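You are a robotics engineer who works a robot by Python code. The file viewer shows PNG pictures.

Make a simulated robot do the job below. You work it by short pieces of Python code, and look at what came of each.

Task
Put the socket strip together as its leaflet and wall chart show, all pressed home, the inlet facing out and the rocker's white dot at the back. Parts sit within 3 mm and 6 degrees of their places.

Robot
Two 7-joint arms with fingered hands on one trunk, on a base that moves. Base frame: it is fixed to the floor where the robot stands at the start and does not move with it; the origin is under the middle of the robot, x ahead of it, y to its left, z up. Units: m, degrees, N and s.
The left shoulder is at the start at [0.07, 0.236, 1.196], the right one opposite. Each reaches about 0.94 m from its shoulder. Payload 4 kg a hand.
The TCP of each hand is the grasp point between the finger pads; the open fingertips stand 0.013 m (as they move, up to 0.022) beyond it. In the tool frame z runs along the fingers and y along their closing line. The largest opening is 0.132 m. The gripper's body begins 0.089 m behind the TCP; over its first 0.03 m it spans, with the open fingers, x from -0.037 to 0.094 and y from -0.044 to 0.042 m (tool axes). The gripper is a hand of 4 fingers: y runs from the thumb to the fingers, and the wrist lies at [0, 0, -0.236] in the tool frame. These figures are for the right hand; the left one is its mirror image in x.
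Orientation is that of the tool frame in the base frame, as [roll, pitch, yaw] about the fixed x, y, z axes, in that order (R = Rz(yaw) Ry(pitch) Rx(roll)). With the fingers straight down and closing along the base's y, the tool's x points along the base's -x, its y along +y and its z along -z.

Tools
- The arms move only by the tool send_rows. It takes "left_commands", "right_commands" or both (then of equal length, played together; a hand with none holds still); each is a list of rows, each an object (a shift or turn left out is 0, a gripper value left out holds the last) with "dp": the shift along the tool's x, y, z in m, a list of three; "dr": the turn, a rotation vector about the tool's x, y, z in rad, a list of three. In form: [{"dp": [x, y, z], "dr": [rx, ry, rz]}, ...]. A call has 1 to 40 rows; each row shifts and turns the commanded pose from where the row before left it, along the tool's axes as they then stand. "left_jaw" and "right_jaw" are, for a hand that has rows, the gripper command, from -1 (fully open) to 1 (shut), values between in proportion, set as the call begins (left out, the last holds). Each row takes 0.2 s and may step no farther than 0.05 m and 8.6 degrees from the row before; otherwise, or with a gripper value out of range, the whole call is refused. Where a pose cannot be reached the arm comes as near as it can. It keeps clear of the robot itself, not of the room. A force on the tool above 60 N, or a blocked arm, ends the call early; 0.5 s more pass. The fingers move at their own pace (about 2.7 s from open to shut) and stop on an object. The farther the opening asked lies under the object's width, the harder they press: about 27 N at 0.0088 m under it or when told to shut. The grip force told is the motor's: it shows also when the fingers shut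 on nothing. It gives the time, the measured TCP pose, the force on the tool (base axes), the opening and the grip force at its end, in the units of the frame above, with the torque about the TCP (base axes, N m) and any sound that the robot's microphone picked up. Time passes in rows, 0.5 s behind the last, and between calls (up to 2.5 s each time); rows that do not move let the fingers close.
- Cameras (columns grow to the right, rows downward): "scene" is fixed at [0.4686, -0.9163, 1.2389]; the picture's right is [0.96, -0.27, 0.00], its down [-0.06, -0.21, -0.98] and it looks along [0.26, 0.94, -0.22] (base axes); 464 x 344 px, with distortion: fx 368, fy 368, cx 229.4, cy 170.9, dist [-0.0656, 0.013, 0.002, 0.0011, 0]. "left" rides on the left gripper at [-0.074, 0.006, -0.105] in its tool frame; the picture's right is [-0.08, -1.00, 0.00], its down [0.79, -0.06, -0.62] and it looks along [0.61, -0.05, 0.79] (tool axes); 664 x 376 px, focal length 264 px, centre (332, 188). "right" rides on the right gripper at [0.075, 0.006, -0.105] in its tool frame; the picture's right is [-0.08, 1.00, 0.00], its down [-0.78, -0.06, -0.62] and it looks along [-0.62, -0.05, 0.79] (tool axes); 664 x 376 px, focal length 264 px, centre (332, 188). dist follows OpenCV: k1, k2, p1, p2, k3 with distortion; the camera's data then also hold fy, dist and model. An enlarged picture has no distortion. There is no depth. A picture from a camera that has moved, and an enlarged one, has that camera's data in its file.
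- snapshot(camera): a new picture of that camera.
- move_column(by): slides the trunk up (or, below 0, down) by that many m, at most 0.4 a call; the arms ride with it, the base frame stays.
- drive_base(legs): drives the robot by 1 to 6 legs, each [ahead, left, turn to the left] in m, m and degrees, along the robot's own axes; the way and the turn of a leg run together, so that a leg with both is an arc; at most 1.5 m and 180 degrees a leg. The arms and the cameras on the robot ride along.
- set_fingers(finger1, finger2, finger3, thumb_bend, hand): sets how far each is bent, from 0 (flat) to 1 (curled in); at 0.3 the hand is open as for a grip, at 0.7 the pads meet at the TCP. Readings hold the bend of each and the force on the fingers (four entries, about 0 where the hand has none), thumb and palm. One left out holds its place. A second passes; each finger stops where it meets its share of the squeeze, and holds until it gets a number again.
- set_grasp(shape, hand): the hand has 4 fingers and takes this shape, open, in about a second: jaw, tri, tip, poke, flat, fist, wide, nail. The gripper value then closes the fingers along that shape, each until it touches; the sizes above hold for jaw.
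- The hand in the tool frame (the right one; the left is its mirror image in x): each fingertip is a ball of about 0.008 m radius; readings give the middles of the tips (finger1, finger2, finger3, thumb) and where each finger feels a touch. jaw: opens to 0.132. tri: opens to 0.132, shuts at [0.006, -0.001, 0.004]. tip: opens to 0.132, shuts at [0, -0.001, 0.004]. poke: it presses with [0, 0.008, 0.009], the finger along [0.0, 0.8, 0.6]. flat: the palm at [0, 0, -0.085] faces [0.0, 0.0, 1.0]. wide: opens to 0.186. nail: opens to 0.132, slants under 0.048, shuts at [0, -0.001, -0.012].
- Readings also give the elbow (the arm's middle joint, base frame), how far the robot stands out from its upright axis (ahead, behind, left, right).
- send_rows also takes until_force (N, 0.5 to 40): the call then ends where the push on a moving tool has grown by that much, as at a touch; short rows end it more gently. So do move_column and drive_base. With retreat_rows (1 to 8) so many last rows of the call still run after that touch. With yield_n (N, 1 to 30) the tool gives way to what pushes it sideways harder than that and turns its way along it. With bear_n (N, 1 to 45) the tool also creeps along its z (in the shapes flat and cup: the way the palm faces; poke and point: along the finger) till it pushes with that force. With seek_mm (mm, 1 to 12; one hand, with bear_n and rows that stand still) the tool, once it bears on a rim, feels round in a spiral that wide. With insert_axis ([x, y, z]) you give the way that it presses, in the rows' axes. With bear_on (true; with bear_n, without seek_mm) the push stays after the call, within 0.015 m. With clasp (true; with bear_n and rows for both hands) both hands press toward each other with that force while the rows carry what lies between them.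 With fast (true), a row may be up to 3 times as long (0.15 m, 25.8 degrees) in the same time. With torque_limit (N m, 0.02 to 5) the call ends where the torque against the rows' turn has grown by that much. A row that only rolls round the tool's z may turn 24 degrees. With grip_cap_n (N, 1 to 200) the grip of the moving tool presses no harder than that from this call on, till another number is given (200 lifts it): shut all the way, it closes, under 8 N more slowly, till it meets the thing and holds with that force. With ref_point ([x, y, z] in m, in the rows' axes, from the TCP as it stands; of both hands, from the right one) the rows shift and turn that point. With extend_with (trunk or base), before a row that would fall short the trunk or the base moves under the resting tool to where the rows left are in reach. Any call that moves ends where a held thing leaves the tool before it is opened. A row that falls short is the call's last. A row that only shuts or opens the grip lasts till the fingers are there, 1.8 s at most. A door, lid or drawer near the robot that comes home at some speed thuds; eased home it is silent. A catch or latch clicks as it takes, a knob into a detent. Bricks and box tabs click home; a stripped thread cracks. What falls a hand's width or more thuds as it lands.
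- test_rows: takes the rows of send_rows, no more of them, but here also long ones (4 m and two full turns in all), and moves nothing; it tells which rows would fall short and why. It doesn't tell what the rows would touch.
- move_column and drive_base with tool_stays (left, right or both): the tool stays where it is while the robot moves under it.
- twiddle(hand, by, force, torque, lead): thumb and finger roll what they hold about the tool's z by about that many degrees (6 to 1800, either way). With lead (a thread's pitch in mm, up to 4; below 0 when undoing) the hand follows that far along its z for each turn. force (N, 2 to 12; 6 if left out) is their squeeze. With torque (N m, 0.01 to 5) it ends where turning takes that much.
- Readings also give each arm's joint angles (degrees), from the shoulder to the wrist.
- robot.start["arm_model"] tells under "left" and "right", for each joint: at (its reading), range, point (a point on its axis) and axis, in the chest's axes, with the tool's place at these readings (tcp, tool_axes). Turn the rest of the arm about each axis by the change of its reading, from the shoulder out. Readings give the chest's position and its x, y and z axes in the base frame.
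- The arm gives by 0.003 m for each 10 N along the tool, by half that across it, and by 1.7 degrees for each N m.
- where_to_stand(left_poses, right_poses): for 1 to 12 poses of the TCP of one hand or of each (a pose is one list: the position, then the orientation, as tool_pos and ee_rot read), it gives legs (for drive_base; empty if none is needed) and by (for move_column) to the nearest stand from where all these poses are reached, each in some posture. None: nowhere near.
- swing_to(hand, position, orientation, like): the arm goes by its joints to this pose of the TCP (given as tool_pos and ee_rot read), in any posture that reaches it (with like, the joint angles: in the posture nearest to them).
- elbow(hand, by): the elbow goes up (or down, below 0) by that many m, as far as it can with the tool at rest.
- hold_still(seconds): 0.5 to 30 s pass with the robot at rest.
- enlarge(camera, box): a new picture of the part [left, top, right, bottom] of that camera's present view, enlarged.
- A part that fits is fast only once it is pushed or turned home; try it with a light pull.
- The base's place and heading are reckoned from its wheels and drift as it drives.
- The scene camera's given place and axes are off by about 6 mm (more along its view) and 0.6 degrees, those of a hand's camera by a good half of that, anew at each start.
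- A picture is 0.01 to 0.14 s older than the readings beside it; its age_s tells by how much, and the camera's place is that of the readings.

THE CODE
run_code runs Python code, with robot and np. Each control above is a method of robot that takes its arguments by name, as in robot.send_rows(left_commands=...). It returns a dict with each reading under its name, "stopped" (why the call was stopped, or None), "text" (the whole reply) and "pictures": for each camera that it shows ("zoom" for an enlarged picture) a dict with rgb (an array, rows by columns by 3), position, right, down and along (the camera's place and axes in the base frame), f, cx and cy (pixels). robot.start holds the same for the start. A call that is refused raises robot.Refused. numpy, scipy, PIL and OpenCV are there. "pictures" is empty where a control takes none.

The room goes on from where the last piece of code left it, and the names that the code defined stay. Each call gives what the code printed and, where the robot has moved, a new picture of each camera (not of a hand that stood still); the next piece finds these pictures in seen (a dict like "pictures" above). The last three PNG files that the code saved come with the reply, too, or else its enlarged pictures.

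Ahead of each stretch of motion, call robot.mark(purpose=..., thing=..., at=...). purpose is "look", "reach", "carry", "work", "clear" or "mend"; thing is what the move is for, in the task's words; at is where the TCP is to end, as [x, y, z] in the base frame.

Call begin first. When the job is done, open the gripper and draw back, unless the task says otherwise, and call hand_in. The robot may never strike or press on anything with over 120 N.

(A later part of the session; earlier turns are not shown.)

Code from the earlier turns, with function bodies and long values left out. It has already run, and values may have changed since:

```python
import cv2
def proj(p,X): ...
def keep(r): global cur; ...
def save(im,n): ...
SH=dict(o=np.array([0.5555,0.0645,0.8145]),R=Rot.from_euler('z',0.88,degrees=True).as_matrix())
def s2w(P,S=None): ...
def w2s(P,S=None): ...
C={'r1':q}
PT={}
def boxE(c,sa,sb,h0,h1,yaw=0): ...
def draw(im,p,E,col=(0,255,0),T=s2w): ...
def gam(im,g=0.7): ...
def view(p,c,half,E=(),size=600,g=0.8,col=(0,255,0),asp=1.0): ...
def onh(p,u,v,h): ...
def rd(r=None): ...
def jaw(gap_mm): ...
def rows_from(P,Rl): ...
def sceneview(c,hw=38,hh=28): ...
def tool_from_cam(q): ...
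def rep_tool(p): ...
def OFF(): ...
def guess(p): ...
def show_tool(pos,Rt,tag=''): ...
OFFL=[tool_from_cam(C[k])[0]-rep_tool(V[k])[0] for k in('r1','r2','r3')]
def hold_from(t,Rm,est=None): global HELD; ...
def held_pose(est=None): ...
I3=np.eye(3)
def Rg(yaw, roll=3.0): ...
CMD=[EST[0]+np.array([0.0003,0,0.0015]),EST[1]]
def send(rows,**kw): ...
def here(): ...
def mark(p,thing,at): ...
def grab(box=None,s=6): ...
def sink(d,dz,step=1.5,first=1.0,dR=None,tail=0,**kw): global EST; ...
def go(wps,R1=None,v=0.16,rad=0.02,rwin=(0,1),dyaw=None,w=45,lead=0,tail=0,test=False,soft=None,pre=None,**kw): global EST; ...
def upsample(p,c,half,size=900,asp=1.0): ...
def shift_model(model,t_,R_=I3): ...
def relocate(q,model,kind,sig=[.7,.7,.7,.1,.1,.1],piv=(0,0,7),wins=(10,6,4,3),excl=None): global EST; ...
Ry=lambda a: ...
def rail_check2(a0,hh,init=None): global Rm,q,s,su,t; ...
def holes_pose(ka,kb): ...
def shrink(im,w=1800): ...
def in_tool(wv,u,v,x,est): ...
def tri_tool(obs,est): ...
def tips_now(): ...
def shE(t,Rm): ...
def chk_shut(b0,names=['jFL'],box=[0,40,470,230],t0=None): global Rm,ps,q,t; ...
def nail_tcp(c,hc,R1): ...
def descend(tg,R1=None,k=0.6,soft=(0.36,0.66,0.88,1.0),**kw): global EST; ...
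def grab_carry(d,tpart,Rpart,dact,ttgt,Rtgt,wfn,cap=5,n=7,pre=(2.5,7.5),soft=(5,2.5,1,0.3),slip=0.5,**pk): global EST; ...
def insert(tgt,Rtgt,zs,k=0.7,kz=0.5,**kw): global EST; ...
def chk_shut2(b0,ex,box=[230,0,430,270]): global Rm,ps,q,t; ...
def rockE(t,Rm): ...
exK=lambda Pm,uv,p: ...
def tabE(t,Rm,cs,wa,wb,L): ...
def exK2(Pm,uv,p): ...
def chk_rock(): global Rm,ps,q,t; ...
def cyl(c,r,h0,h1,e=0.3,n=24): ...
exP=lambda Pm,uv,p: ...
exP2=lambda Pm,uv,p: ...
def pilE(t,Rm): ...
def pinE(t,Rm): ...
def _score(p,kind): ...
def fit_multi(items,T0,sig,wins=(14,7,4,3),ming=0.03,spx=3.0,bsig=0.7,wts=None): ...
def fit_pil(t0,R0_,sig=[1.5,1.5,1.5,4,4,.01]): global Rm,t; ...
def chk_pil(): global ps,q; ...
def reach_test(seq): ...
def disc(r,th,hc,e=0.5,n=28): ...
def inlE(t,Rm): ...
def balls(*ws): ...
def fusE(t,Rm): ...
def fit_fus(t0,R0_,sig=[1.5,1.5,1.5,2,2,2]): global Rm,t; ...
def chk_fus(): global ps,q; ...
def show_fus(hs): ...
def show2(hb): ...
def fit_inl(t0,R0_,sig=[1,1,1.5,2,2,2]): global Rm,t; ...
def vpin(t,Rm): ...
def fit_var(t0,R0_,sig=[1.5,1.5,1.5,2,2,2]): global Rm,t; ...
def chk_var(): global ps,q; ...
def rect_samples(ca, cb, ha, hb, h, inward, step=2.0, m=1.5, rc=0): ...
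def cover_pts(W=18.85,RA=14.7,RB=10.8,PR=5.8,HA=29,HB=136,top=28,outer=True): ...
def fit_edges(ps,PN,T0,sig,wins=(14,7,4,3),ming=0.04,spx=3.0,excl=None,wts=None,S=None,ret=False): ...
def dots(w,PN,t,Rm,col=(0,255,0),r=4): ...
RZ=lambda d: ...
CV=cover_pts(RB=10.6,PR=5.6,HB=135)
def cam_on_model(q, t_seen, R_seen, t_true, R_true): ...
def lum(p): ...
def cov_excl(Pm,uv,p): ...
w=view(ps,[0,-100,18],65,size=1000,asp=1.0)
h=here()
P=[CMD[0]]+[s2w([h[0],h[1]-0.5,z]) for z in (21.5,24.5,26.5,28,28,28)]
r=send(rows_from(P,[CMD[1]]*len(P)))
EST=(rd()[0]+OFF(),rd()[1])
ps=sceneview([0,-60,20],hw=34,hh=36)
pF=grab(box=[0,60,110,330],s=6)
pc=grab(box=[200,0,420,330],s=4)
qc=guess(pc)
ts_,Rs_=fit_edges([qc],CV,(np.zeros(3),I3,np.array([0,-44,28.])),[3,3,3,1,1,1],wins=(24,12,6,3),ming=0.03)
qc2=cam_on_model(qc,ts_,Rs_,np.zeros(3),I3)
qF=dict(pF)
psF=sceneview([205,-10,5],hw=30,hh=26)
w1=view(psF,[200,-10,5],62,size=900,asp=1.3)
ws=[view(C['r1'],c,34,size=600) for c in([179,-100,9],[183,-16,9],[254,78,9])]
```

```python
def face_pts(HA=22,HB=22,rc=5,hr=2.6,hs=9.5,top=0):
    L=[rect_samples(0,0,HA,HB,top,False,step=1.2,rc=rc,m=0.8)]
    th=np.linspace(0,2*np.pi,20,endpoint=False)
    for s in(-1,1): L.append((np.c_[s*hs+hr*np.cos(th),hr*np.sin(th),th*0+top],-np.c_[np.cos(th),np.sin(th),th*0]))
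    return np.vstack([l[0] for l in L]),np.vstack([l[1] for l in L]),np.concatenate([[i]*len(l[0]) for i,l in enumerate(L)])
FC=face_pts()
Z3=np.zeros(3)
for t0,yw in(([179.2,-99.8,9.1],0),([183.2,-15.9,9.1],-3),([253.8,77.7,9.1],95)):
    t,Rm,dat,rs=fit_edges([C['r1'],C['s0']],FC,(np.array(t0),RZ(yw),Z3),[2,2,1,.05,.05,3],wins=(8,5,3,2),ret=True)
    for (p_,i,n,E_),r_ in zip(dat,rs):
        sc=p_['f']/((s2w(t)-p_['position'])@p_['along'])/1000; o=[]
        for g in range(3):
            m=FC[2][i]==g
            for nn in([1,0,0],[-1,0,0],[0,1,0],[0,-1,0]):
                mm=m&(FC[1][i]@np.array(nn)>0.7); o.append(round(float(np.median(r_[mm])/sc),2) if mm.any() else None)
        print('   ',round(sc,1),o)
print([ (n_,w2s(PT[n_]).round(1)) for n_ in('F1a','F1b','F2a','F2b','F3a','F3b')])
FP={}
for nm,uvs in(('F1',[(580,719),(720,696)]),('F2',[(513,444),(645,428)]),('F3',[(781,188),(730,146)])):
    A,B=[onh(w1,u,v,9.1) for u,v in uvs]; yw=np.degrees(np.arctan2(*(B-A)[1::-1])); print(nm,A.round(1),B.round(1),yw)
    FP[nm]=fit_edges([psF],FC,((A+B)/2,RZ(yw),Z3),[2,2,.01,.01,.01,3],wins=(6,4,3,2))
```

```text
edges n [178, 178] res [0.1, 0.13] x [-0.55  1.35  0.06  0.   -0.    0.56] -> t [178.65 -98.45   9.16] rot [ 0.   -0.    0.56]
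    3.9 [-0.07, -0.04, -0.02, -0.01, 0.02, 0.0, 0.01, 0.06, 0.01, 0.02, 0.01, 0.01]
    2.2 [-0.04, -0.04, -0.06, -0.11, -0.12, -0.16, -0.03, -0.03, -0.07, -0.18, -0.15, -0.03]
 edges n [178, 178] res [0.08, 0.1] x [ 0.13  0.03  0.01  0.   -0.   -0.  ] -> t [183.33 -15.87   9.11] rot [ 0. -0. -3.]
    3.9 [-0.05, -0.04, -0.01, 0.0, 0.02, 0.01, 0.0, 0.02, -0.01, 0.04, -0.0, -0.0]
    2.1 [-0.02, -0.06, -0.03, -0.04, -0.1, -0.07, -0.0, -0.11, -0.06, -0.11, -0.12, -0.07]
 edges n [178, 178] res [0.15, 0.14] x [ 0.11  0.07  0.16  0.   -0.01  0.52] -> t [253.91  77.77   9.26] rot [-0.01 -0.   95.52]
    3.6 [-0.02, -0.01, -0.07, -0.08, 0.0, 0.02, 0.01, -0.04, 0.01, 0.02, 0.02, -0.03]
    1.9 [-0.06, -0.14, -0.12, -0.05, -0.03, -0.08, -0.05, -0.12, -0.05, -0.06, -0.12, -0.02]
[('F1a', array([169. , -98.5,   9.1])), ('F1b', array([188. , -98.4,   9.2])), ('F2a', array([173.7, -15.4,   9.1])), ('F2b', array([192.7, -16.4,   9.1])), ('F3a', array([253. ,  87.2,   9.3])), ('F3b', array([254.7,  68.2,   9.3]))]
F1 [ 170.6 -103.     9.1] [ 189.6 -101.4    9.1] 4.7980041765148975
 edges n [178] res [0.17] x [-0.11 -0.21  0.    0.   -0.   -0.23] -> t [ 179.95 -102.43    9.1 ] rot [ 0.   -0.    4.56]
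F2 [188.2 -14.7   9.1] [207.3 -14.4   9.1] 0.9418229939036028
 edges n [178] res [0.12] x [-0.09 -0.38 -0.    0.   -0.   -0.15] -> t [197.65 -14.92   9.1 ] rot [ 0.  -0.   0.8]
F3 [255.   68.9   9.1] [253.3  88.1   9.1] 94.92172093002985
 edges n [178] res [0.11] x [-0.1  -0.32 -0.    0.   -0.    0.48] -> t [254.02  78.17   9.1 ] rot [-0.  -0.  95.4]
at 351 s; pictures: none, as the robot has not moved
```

```python
EST=tool_from_cam(qc2); tp=tips_now()
ps=sceneview([0,-55,25],hw=34,hh=24)
w=view(ps,[0,-55,28],32,size=800,asp=2.0); im=w['rgb'].copy()
for j,rr in((0,8.1),(1,8.1),(2,8.1),(3,9.7)):
    u,v=proj(w,s2w(tp[j]))[0]; sc=w['f']/((s2w(tp[j])-w['position'])@w['along'])/1000; cv2.circle(im,(int(u),int(v)),int(rr*sc),(0,255,0),1,cv2.LINE_AA); cv2.circle(im,(int(u),int(v)),2,(0,255,0),-1)
save(im,'a.png'); wN=w
t,Rm=FP['F1']; E_=boxE([t[0],t[1]-0.3],44,44,3.1,9.1,4.56)+boxE([t[0],t[1]-0.3],37,37,-1.8,3.1,4.56)
w2=view(psF,t,26,E_,size=700,asp=1.5)
t=np.array([197.6,-15.3,9.1]); E_=boxE(t[:2],44,44,3.1,9.1,0.8)+boxE(t[:2],37,37,-1.8,3.1,0.8)
qF2=dict(qF); ts_,Rs_=fit_edges([qF],FC,(t,RZ(0.8),Z3),[3,3,3,.3,.3,.5],wins=(24,12,6,3)); qF2=cam_on_model(qF,ts_,Rs_,t,RZ(0.8))
w3=view(qF2,t+[-15,0,0],45,E_,size=700,asp=1.0)
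save(np.hstack([w2['rgb'],w3['rgb']]),'b.png')
```

```text
tips f1,f2,f3,th [-34.  -67.4  23.2] [-34.3 -43.4  23.8] [-34.6 -20.9  22.8] [ 35.6 -43.6  23.4]
 edges n [114] res [0.11] x [-0.12  0.18  0.76 -0.02 -0.17 -0.03] -> t [197.48 -15.12   9.86] rot [-0.02 -0.17  0.77]
at 351 s; pictures: a.png, b.png
```

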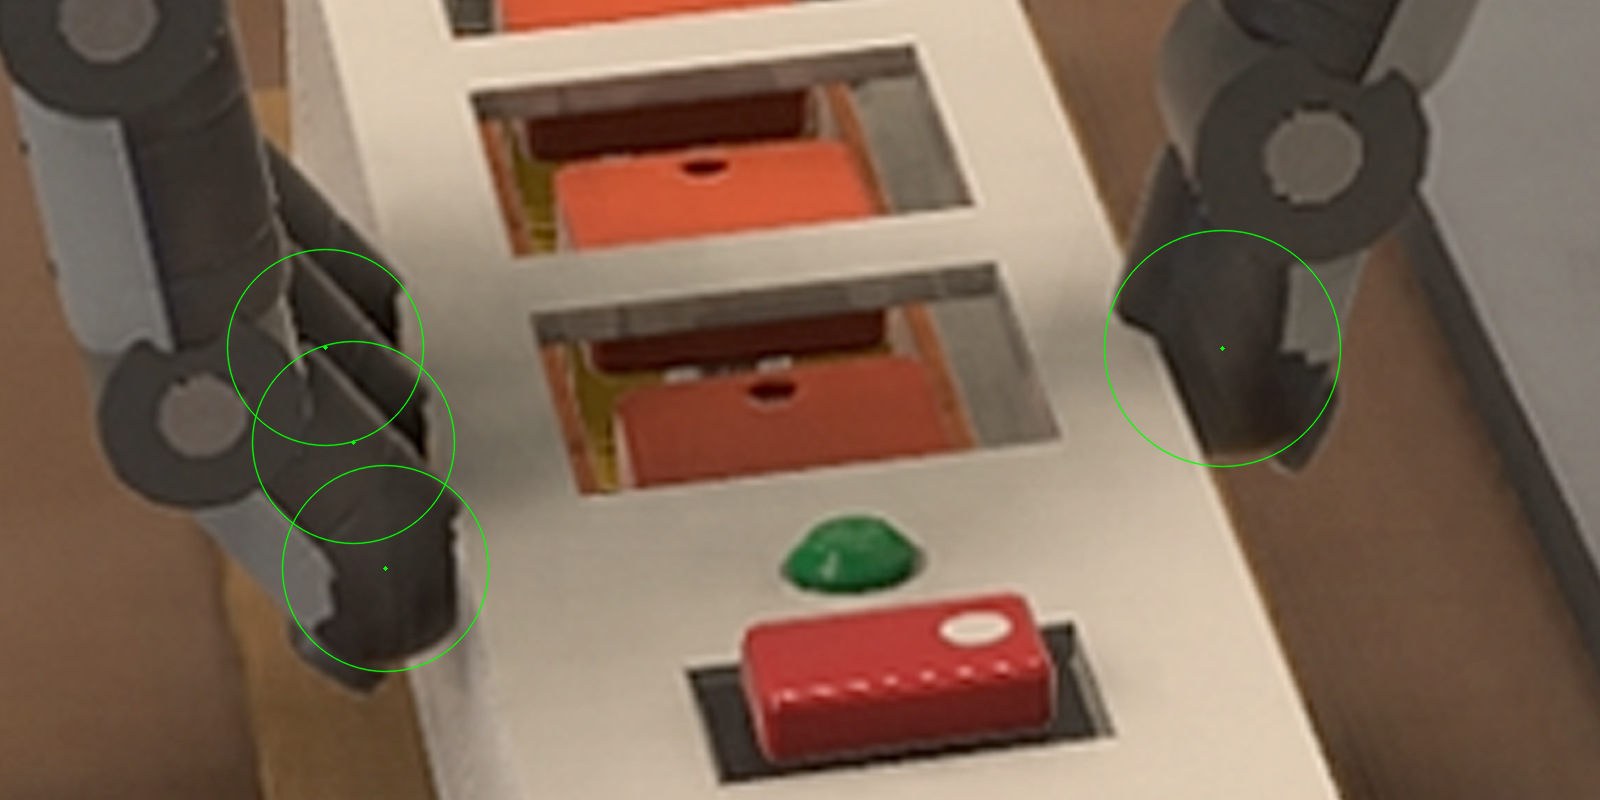

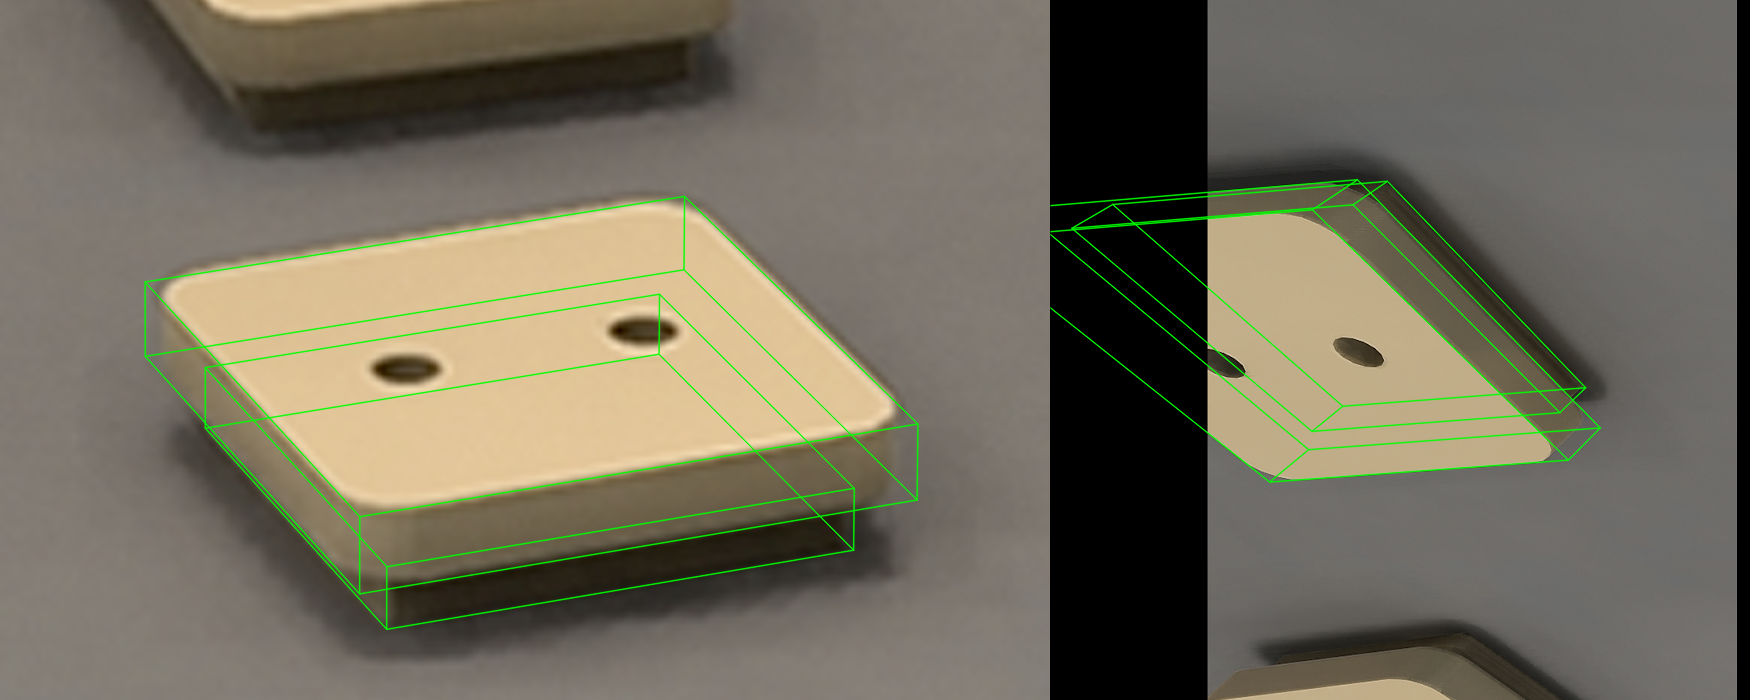

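```python
OFFL.extend([tool_from_cam(qc2)[0]-rep_tool(pc)[0]]*2)
FT={'F1':(np.array([179.9,-102.75,9.1]),4.56),'F2':(np.array([197.6,-15.3,9.1]),0.8),'F3':(np.array([253.9,77.8,9.1]),95.5)}
t,yw=FT['F1']; R1=Rg(270+yw,0.5); hov=np.array([t[0],t[1],21.0]); h=here()
mark('clear','cover',[h[0],h[1],48])
P=[CMD[0]]+[s2w([h[0]-0.5,h[1],z]) for z in (27,27.5,31,38,46)]
r=send(rows_from(P,[CMD[1]]*len(P)),right_jaw=jaw(64))
mark('reach','face',hov); h=here()
r=go([[h[0]+4,h[1]-1,60],[t[0],t[1],52],hov],R1,v=0.17,rad=0.025,rwin=(0.1,0.8)); tips_now()
```

```text
t 352.1 | F [0.2, -0.2, 0.1] T [0.0, 0.01, -0.02] gap 0.0641 grip 0.1 ff [0.0, 0.1, 0.0, 0.0, 0.1, 0.0] | heard [] | stop None
t 354.6 | F [-0.3, 0.2, -0.5] T [0.02, -0.03, 0.03] gap 0.0641 grip 0.1 ff [0.0, 0.0, 0.0, 0.1, 0.0, 0.1] | heard [] | stop None
rep tool(shell) [ 181.64 -103.29   18.58] tilt a,b / yaw [ -1.2    0.1  -85.48]
tips f1,f2,f3,th [ 143.7 -129.6   14. ] [ 141.9 -106.4   13.5] [140.3 -83.1  14.6] [223.9 -99.8  14.9]
at 355 s; pictures: scene, right
```

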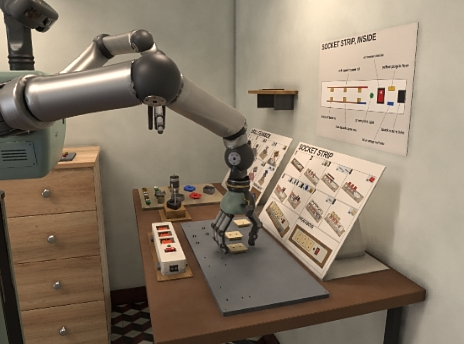

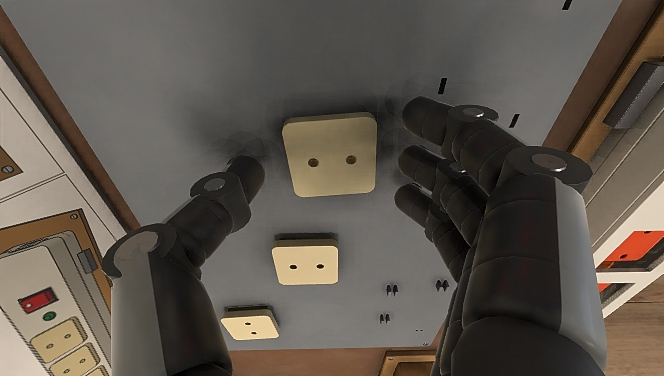

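```python
def placed(PN,t,Rm): return (PN[0]@Rm.T+t,PN[1]@Rm.T,PN[2])
def join(*L): return tuple(np.concatenate([l[i] for l in L]) for i in range(3))
def tray_model(names): return join(*[placed(FC,FT[n][0],RZ(FT[n][1])) for n in names])
def loc_on(p,PN,piv,sig=(2,2,2,.3,.3,.3),wins=(30,15,8,4,3),excl=None):
    global EST
    q=guess(p); ts_,Rs_=fit_edges([q],PN,(Z3,I3,np.array(piv,float)),sig,wins=wins,ming=0.03,excl=excl)
    q2=cam_on_model(q,ts_,Rs_,Z3,I3); EST=tool_from_cam(q2); show_tool(*EST,'loc'); o=EST[0]-rep_tool(p)[0]; print('   off',(o*1000).round(2),'mean',(OFF()*1000).round(2),'cmd',here().round(2)); return q2,o
def tipview(c,half=30,asp=2.0,size=700,hw=30,hh=18,PN=None):
    tp=tips_now(); ps=sceneview(c,hw=hw,hh=hh); w=view(ps,c,half,size=size,asp=asp); im=w['rgb'].copy() if PN is None else dots(w,PN,Z3,I3)
    for j,rr in((0,8.1),(1,8.1),(3,9.7)):
        u,v=proj(w,s2w(tp[j]))[0]; sc=w['f']/((s2w(tp[j])-w['position'])@w['along'])/1000; cv2.circle(im,(int(u),int(v)),int(rr*sc),(0,255,0),1,cv2.LINE_AA)
    return ps,im
p=grab(box=[210,105,390,345],s=5); M=tray_model(['F1','F2','F3'])
q,o=loc_on(p,M,FT['F1'][0]); t1,R1_=fit_edges([q],FC,(FT['F1'][0],RZ(FT['F1'][1]),Z3),[1,1,.01,.01,.01,1],wins=(5,3))
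ps,im=tipview([181,-103,12],PN=M); save(im,'b.png'); save(dots(q,M,Z3,I3),'a.png')
```

```text
edges n [533] res [0.32] x [ 0.58 -0.19 -0.89 -0.01  0.05  0.01] -> t [ 0.55 -0.24 -0.77] rot [-0.01  0.05  0.01]
loc tool(shell) [ 180.65 -102.54   19.12] tilt a,b / yaw [ -1.14   0.16 -85.39]
   off [-4.19 -0.61  2.17] mean [-3.59 -0.79  1.28] cmd [ 179.9  -102.75   21.  ]
 edges n [177] res [0.5] x [ 0.03  0.01  0.    0.    0.   -0.06] -> t [ 179.93 -102.74    9.1 ] rot [0.  0.  4.5]
tips f1,f2,f3,th [ 142.7 -128.9   14.4] [ 140.9 -105.7   14. ] [139.3 -82.4  15.2] [222.9 -99.   15.5]
at 355 s; pictures: b.png, a.png
```

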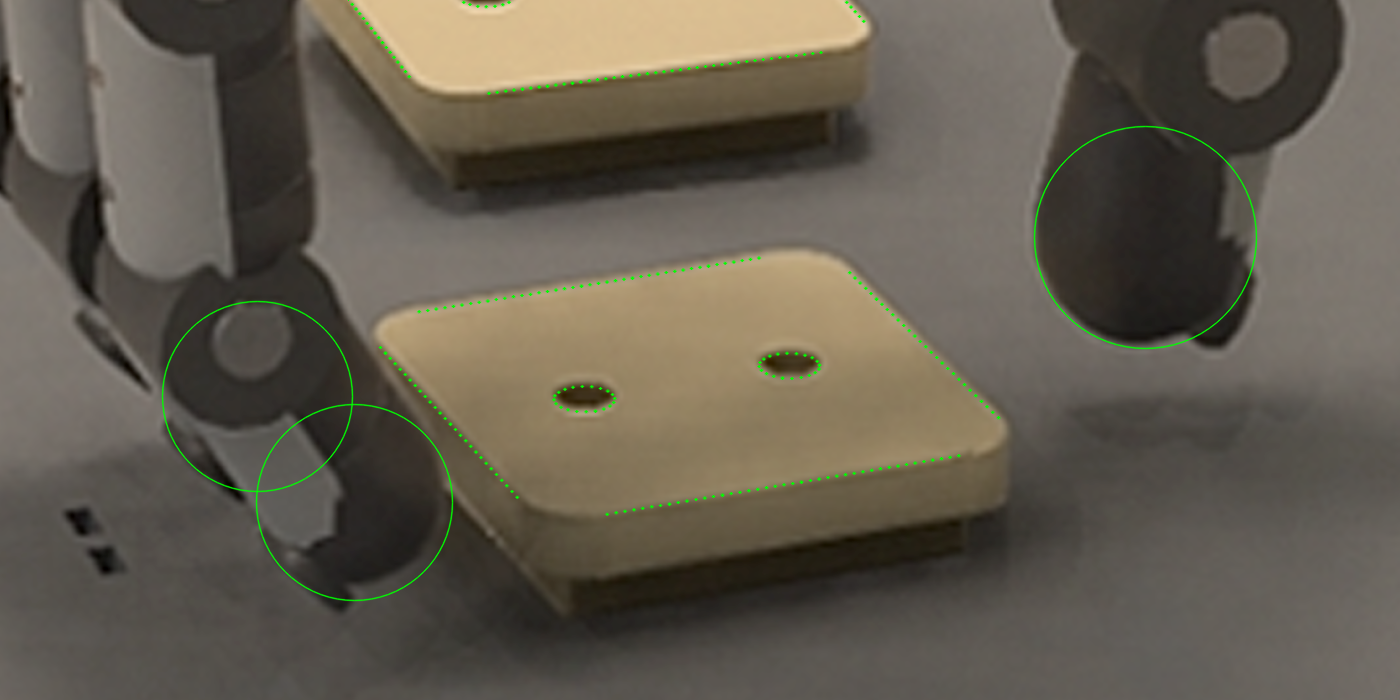

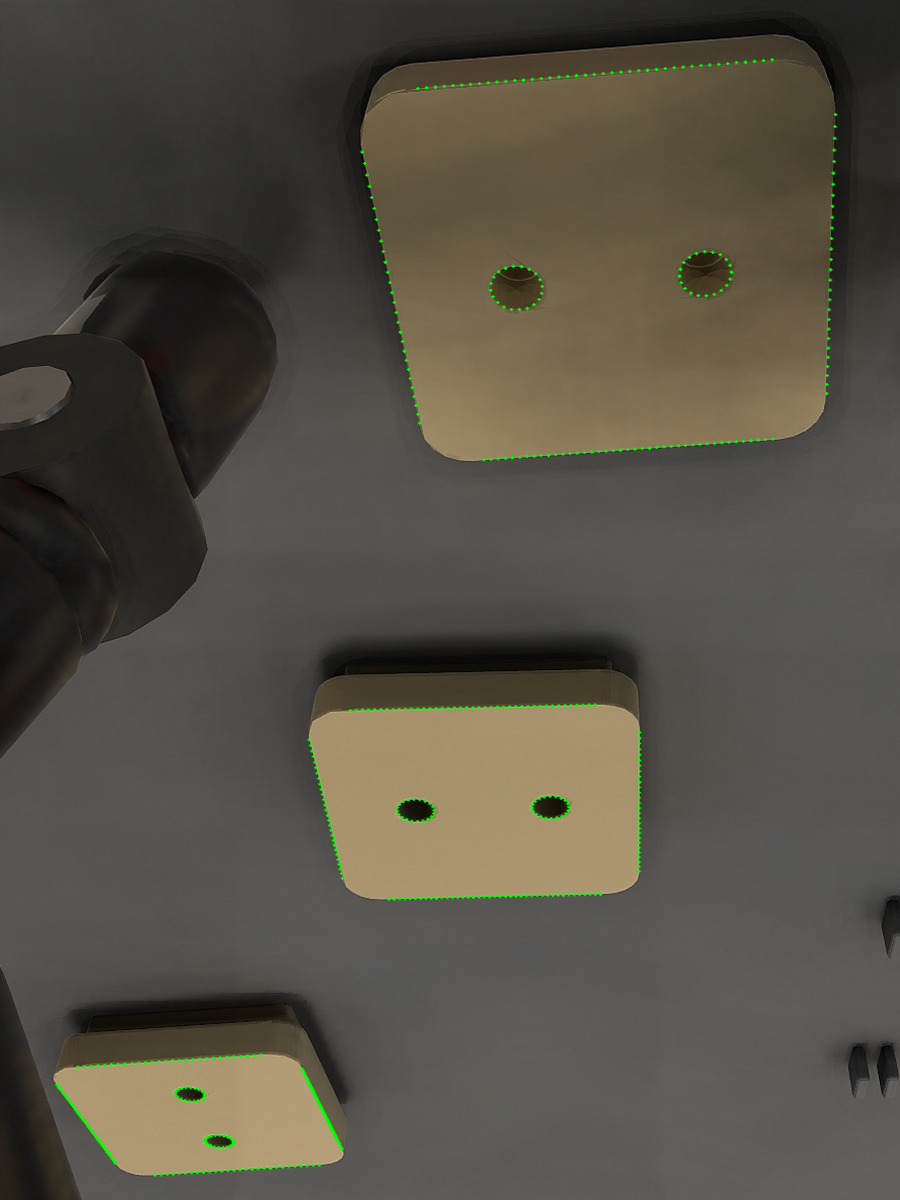

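```python
OFFL.extend([o]*3); t,yw=FT['F1']
mark('reach','face',[t[0],t[1],13.7])
Rw=Rg(270+yw,0.5); dR=SH['R'].T@Rw@EST[1].T@SH['R']
r=sink([-0.6,-0.2,0],5.5,step=1.6,first=1.6,dR=dR,right_jaw=jaw(52)); tips_now(); e=w2s(EST[0])
if abs(e[2]-13.7)<1.0 and np.abs(e[:2]-t[:2]).max()<1.6 and r['right_contact_force'][2]<4:
    mark('carry','face',[0,-50,46.5])
    r=grab_carry([0,0,0],t,RZ(yw),[0,0,0],[0,-50,42.5],I3,lambda h,g:[h+[-4,1,44],[g[0]+8,g[1]-2,60]],cap=9,n=5,pre=(2,6.5),soft=(4,2,0.7),slip=0,v=0.16,rad=0.022,rwin=(0.15,0.8))
```

```text
t 355.8 | F [0.2, -1.1, 0.4] T [0.01, 0.01, 0.0] gap 0.052 grip 0.0 ff [0.1, 0.0, 0.1, 0.0, 0.1, 0.0] | heard [] | stop None
rep tool(shell) [ 179.84 -103.6    16.24] tilt a,b / yaw [ -0.7    0.   -85.48]
tips f1,f2,f3,th [ 149.2 -128.2   13.1] [ 145.1 -106.4   12. ] [143.3 -83.3  11.1] [ 214.9 -100.4   12.1]
at 356 s; pictures: scene, right
```

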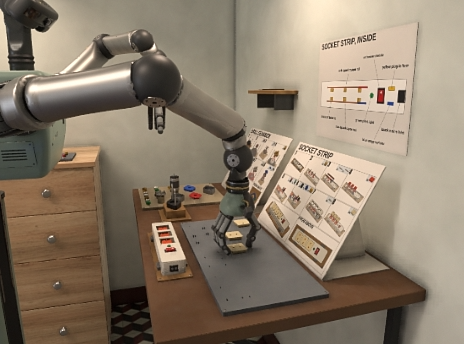

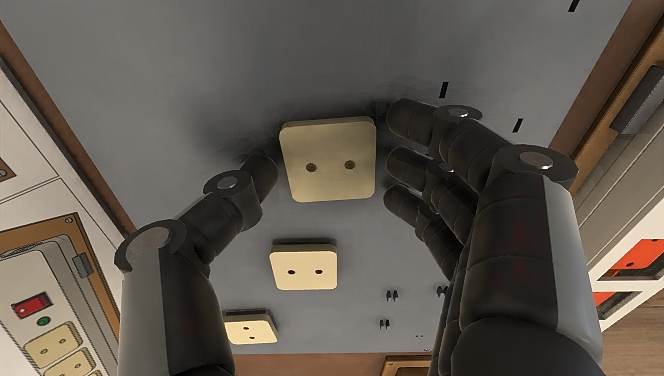

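```python
p=grab(box=[210,105,390,345],s=5); q,o=loc_on(p,M,FT['F1'][0])
ps,im=tipview([181,-103,12],PN=M); save(im,'b.png')
```

```text
edges n [505] res [0.27] x [ 0.24  0.32  0.23 -0.01  0.1  -0.07] -> t [0.36 0.55 0.52] rot [-0.01  0.1  -0.07]
loc tool(shell) [ 179.68 -102.82   15.15] tilt a,b / yaw [ -0.64  -0.04 -85.39]
   off [-4.33 -0.96  1.61] mean [-4.09 -0.63  1.84] cmd [ 179.3  -102.95   15.5 ]
tips f1,f2,f3,th [ 149.1 -127.5   12. ] [ 144.9 -105.6   10.8] [143.1 -82.6   9.9] [214.7 -99.6  11.1]
at 356 s; pictures: b.png
```

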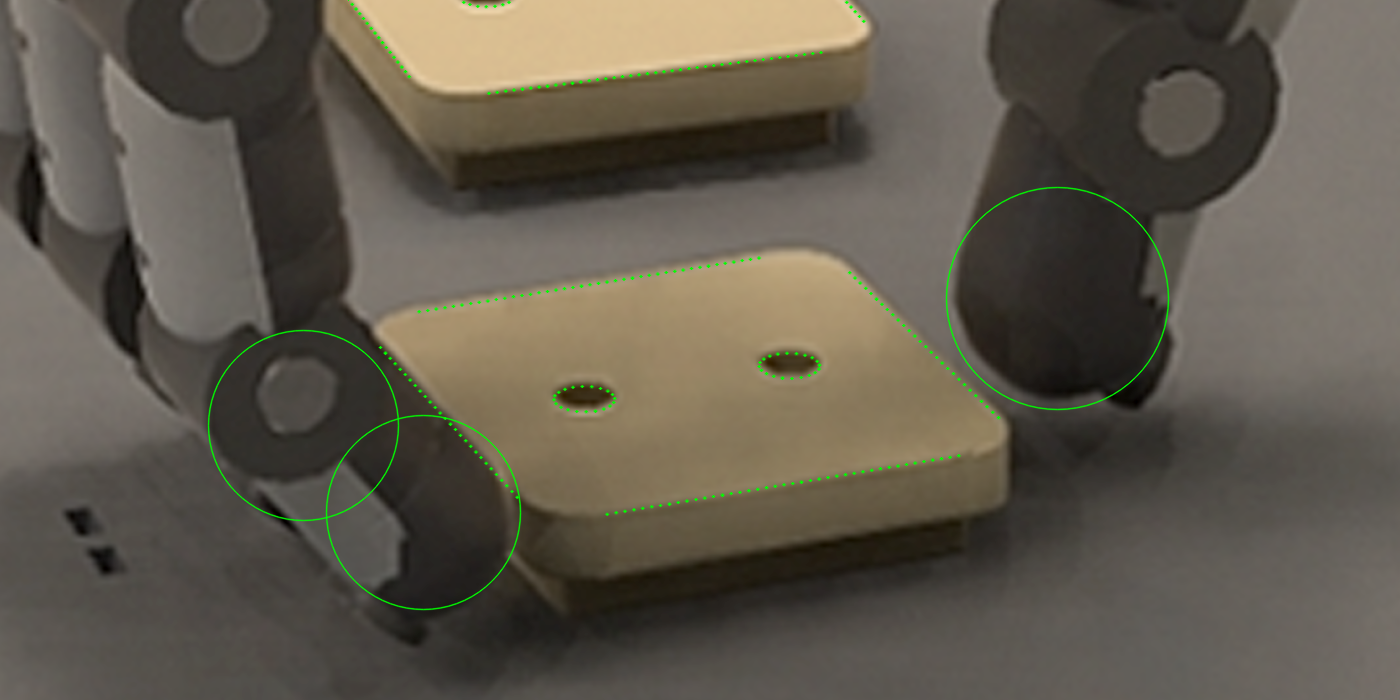

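```python
OFFL.extend([o]*3); t,yw=FT['F1']
r=sink([0.2,0,0],2.1,step=1.1,first=1.1); tips_now(); e=w2s(EST[0])
if e[2]<14.6 and np.abs(e[:2]-t[:2]).max()<1.6 and r['right_contact_force'][2]<4:
    mark('carry','face',[0,-50,46.5])
    r=grab_carry([0,0,0],t,RZ(yw),[0,0,0],[0,-50,42.5],I3,lambda h,g:[h+[-4,1,44],[g[0]+8,g[1]-2,60]],cap=9,n=4,pre=(2,6.5),soft=(4,2,0.7),slip=0,v=0.16,rad=0.022,rwin=(0.15,0.8))
```

```text
t 356.5 | F [1.3, 0.6, 0.0] T [0.0, -0.03, -0.02] gap 0.0525 grip 0.1 ff [0.0, 0.1, 0.0, 0.1, 0.1, 0.1] | heard [] | stop None
rep tool(shell) [ 179.39 -102.25   12.49] tilt a,b / yaw [ -0.7    0.   -85.38]
tips f1,f2,f3,th [ 146.8 -128.1    8.6] [ 144.6 -105.1    8.2] [142.8 -82.    7.3] [215.5 -99.5   9.6]
held in tool [ 0.54 -0.51  3.39] [  0.    -0.7  -90.06]
20 rows; goal [ -0.47 -49.46  45.89]
t 361.3 | F [0.1, -1.0, -0.5] T [-0.03, 0.0, 0.01] gap 0.0392 grip 8.9 ff [3.1, 2.3, 2.9, 0.1, 8.1, 0.1] | heard [] | stop None
rep tool(shell) [  0.18 -49.19  47.69] tilt a,b / yaw [ -1.4    0.3  -90.08]
  touch [[0.0231, 0.0218, 0.0053], [-0.0001, 0.0204, 0.0049], [-0.0207, 0.0215, 0.0064], [-0.0003, -0.0228, 0.0045]] [0.58, 0.58, 0.58, 0.58] [[0.0225, 0.0275, 0.0047], [-0.0001, 0.0281, 0.0052], [-0.0238, 0.0268, 0.006], [-0.0003, -0.0294, 0.0039]]
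at 361 s; pictures: scene, right
```

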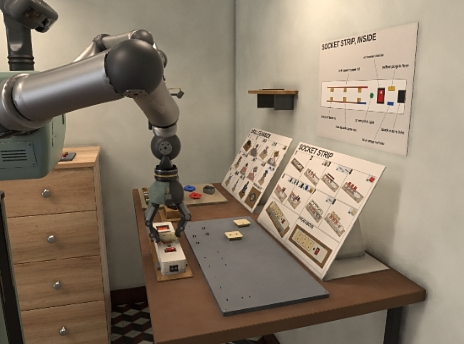

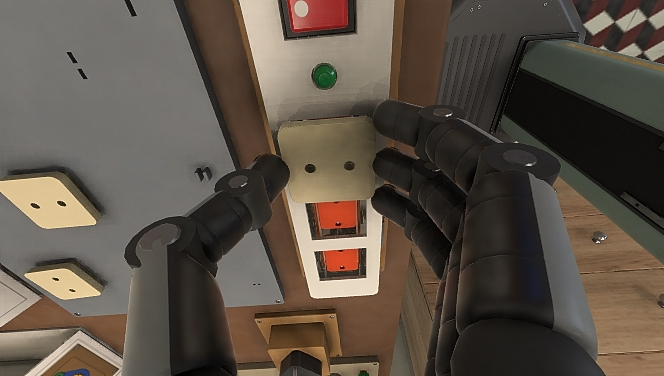

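```python
CV=cover_pts(W=18.95,RA=14.7,RB=10.65,PR=5.6,HB=135)
def in_poly(uv,poly):
    hull=cv2.convexHull(poly.astype(np.float32)); return np.array([cv2.pointPolygonTest(hull,(float(u),float(v)),False)>=0 for u,v in uv])
def box_pts(t,Rm,hs,z0,z1): return np.array([[i*hs,j*hs,z] for i in(-1,1) for j in(-1,1) for z in(z0,z1)])@Rm.T+t
def balls_excl(uv,p,pad=1.5):
    out=np.zeros(len(uv),bool); pos,Rt=EST
    for j,rr in((0,8.1),(1,8.1),(2,8.1),(3,9.7)):
        c0=np.array(cur['right_fingertips'][j]); sg=-1 if j==3 else 1
        for k_ in(0,6,12,18):
            c=pos+Rt@(c0+np.array([0,sg*(0.4 if j==3 else 0.7),-0.9 if j==3 else -0.7])*k_/1000); u=proj(p,c)[0]; out|=np.linalg.norm(uv-u,axis=1)<(rr+pad)/1000*p['f']/((c-p['position'])@p['along'])
    return out
SEATED=[]
def measure_face(slot,show=True,box=None):
    global EST
    EST=(rd()[0]+OFF(),rd()[1]); tf,Rf=held_pose()
    def ex_cov(Pm,uv,p):
        o=balls_excl(uv,p,3)|in_poly(uv,proj(p,s2w(box_pts(tf,Rf,25,-13,2))))
        for b in SEATED: o|=in_poly(uv,proj(p,s2w(box_pts(np.array([0,b,34.]),I3,23,-6,0))))&(Pm[:,2]<30)
        o|=(Pm[:,1]<-84)&(Pm[:,1]>-94)&(np.abs(Pm[:,0])<7)
        return o
    M_=join(CV,*[placed(FC,np.array([0,b,34.]),I3) for b in SEATED])
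    p=grab(box=box or [240,0,410,310],s=5); q,o=loc_on(p,M_,[0,slot,28],wins=(24,12,6,3),excl=ex_cov)
    tf,Rf=held_pose(); ex_f=lambda Pm,uv,p:balls_excl(uv,p)
    t1,R1_=fit_edges([q],FC,(tf,Rf,Z3),[2,2,2,2,2,2],wins=(24,12,6,3),ming=0.02,excl=ex_f)
    ps=sceneview([0,slot,38],hw=26,hh=18)
    t2,R2_=fit_edges([q,ps],FC,(t1,R1_,Z3),[2,2,2,2,2,2],wins=(8,5,3),ming=0.02,excl=ex_f,wts=[1,1.5])
    hold_from(t2,R2_); tips_now()
    if show:
        E_=[(a@R2_.T+t2,b@R2_.T+t2) for a,b in boxE([0,0],37,37,-11,-6)]
        w=view(ps,[0,slot,38],27,size=700,asp=1.7); im=dots(w,FC,t2,R2_); w['rgb']=im; im=dots(w,CV,Z3,I3,col=(0,255,255)); draw(im,w,E_[:4],(255,0,255)); save(im,'b.png')
        w=dict(q); w['rgb']=dots(q,M_,Z3,I3,col=(0,255,255)); save(gam(dots(w,FC,t2,R2_),0.8),'a.png')
    return t2,R2_,o
tf,Rf,o=measure_face(-50)
```

```text
edges n [289] res [0.24] x [-1.07  0.65  0.35 -0.08  0.   -0.04] -> t [-1.03  0.61  0.28] rot [-0.08  0.   -0.04]
loc tool(shell) [  0.53 -49.87  47.16] tilt a,b / yaw [ -1.44   0.27 -90.  ]
   off [-3.19 -1.45  1.54] mean [-4.26 -0.78  1.89] cmd [ -0.47 -49.46  45.89]
 edges n [136] res [0.2] x [ 0.08 -0.2  -0.68  0.55  0.79  0.23] -> t [  1.03 -50.59  43.08] rot [0.82 1.53 0.19]
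 edges n [135, 118] res [0.24, 0.33] x [ 0.02  0.14 -0.22  0.26 -0.27 -0.1 ] -> t [  1.05 -50.45  42.86] rot [1.08 1.25 0.09]
held in tool [ 0.6  -0.63  4.28] [  0.81  -0.18 -89.91]
tips f1,f2,f3,th [-27.1 -72.4  43. ] [-27.7 -49.7  42.7] [-26.4 -26.   41.9] [ 29.8 -49.5  42.5]
at 361 s; pictures: b.png, a.png
```

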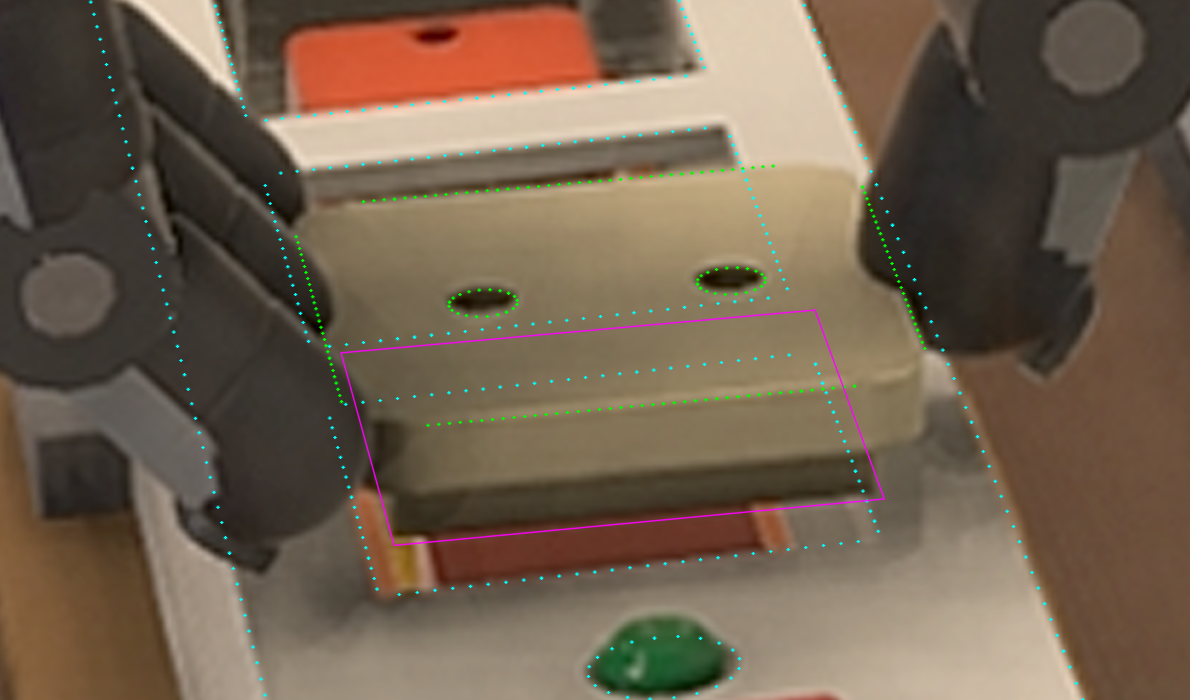

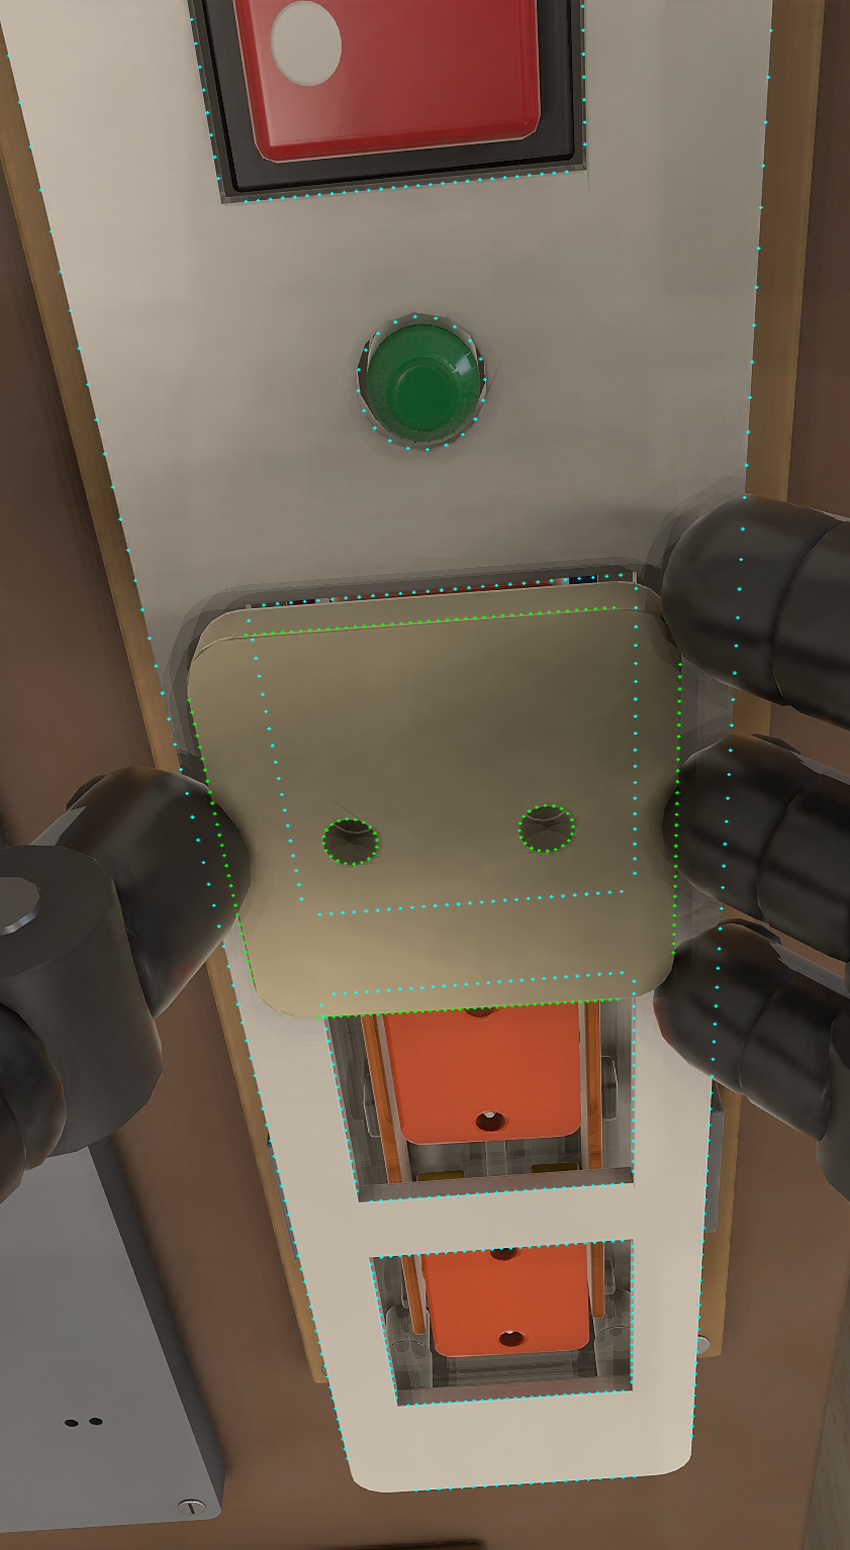

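```python
OFFL.extend([o]*4)
mark('carry','face',[0,-49.5,42])
r=insert([0,-50],I3,[42,41,40.1],k=0.6,kz=0.5)
tf,Rf,o=measure_face(-50,box=[240,30,410,300])
```

```text
shift [-0.55  0.29  0.61] from part h 42.86
t 362.2 | F [0.5, -0.1, -0.3] T [0.01, -0.02, 0.0] gap 0.0392 grip 9.2 ff [2.9, 2.3, 2.9, 0.0, 8.1, 0.1] | heard [] | stop None
rep tool(shell) [  0.24 -51.29  45.87] tilt a,b / yaw [ -0.2   -0.6  -90.08]
  part [  0.86 -51.94  41.59] [[0.0231, 0.0216, 0.0046], [-0.0006, 0.0212, 0.0054], [-0.021, 0.0211, 0.0069], [-0.0001, -0.0232, 0.0052]]
 edges n [259] res [0.2] x [ 0.5  -0.76  0.22 -0.07  0.03  0.03] -> t [ 0.45 -0.79  0.16] rot [-0.07  0.03  0.03]
loc tool(shell) [ -0.43 -49.74  45.26] tilt a,b / yaw [ -0.18  -0.67 -90.  ]
   off [-4.08 -0.56  1.35] mean [-3.57 -1.28  1.57] cmd [ -1.01 -49.17  43.74]
 edges n [138] res [0.24] x [ 0.02 -0.01  0.   -0.1   0.58  0.27] -> t [  0.21 -50.41  40.99] rot [0.04 0.58 0.35]
 edges n [138, 120] res [0.34, 0.29] x [-0.    0.03 -0.04  0.14 -0.25 -0.11] -> t [  0.2  -50.38  40.94] rot [0.18 0.33 0.25]
held in tool [ 0.58 -0.65  4.33] [  0.85   0.14 -89.75]
tips f1,f2,f3,th [-27.9 -72.3  40.9] [-28.5 -49.7  40.2] [-27.2 -26.   39.1] [ 29.  -49.5  41.3]
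at 362 s; pictures: scene, b.png, a.png
```

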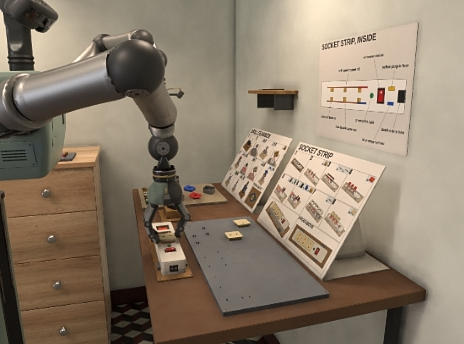

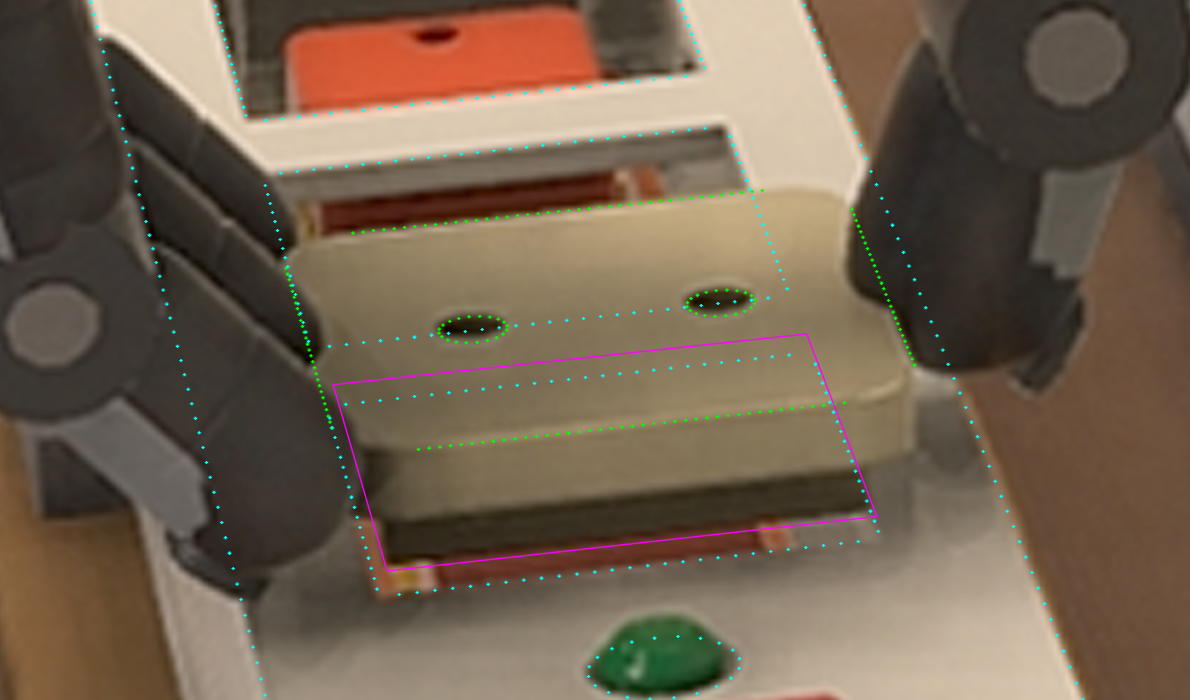

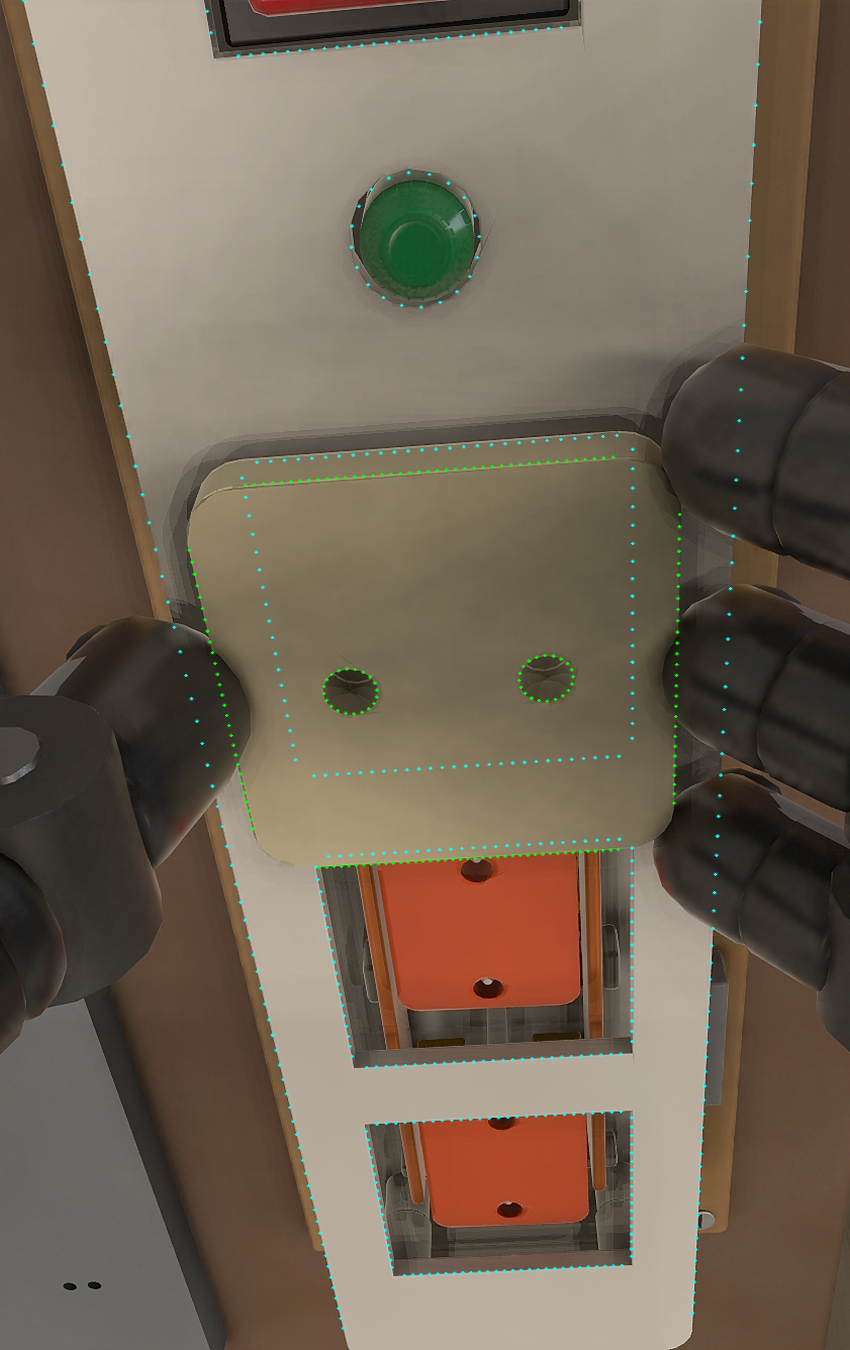

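```python
OFFL.extend([o]*4)
r=sink([0.1,0,0],4.2,step=1.1,first=1.0,tail=1); print(r.get('right_touch'))
tf,Rf,o=measure_face(-50,box=[240,30,410,300])
```

```text
t 363.3 | F [-2.0, -0.6, 5.0] T [0.14, 0.16, 0.06] gap 0.0393 grip 8.4 ff [2.9, 2.4, 8.3, 0.1, 7.9, 0.0] | heard [] | stop None
rep tool(shell) [ -0.87 -50.95  41.31] tilt a,b / yaw [ -0.3   -0.5  -90.08]
[[0.0228, 0.0217, 0.0049], [-0.0003, 0.0216, 0.005], [-0.0243, 0.0244, 0.0123], [0.0001, -0.0225, 0.0053]]
 edges n [273] res [0.23] x [ 0.15 -0.6  -0.74  0.04  0.06 -0.08] -> t [ 0.19 -0.58 -0.71] rot [ 0.04  0.06 -0.08]
loc tool(shell) [ -0.44 -49.42  41.86] tilt a,b / yaw [ -0.31  -0.55 -89.99]
   off [-3.96 -0.24  2.16] mean [-3.78 -0.85  1.41] cmd [ -0.91 -49.17  39.54]
 edges n [134] res [0.22] x [-0.01 -0.01  0.36  1.09 -0.39 -0.25] -> t [  0.17 -50.06  37.9 ] rot [1.4  0.05 0.01]
 edges n [138, 122] res [0.3, 0.4] x [ 0.    0.06 -0.11  0.07  0.35  0.18] -> t [  0.18 -50.    37.79] rot [1.47 0.4  0.19]
held in tool [ 0.54 -0.63  4.07] [  2.02   0.1  -89.81]
tips f1,f2,f3,th [-28.  -72.   37.5] [-28.6 -49.4  36.8] [-27.3 -26.7  36.6] [ 28.9 -49.2  37.8]
at 363 s; pictures: scene, right, b.png, a.png
```

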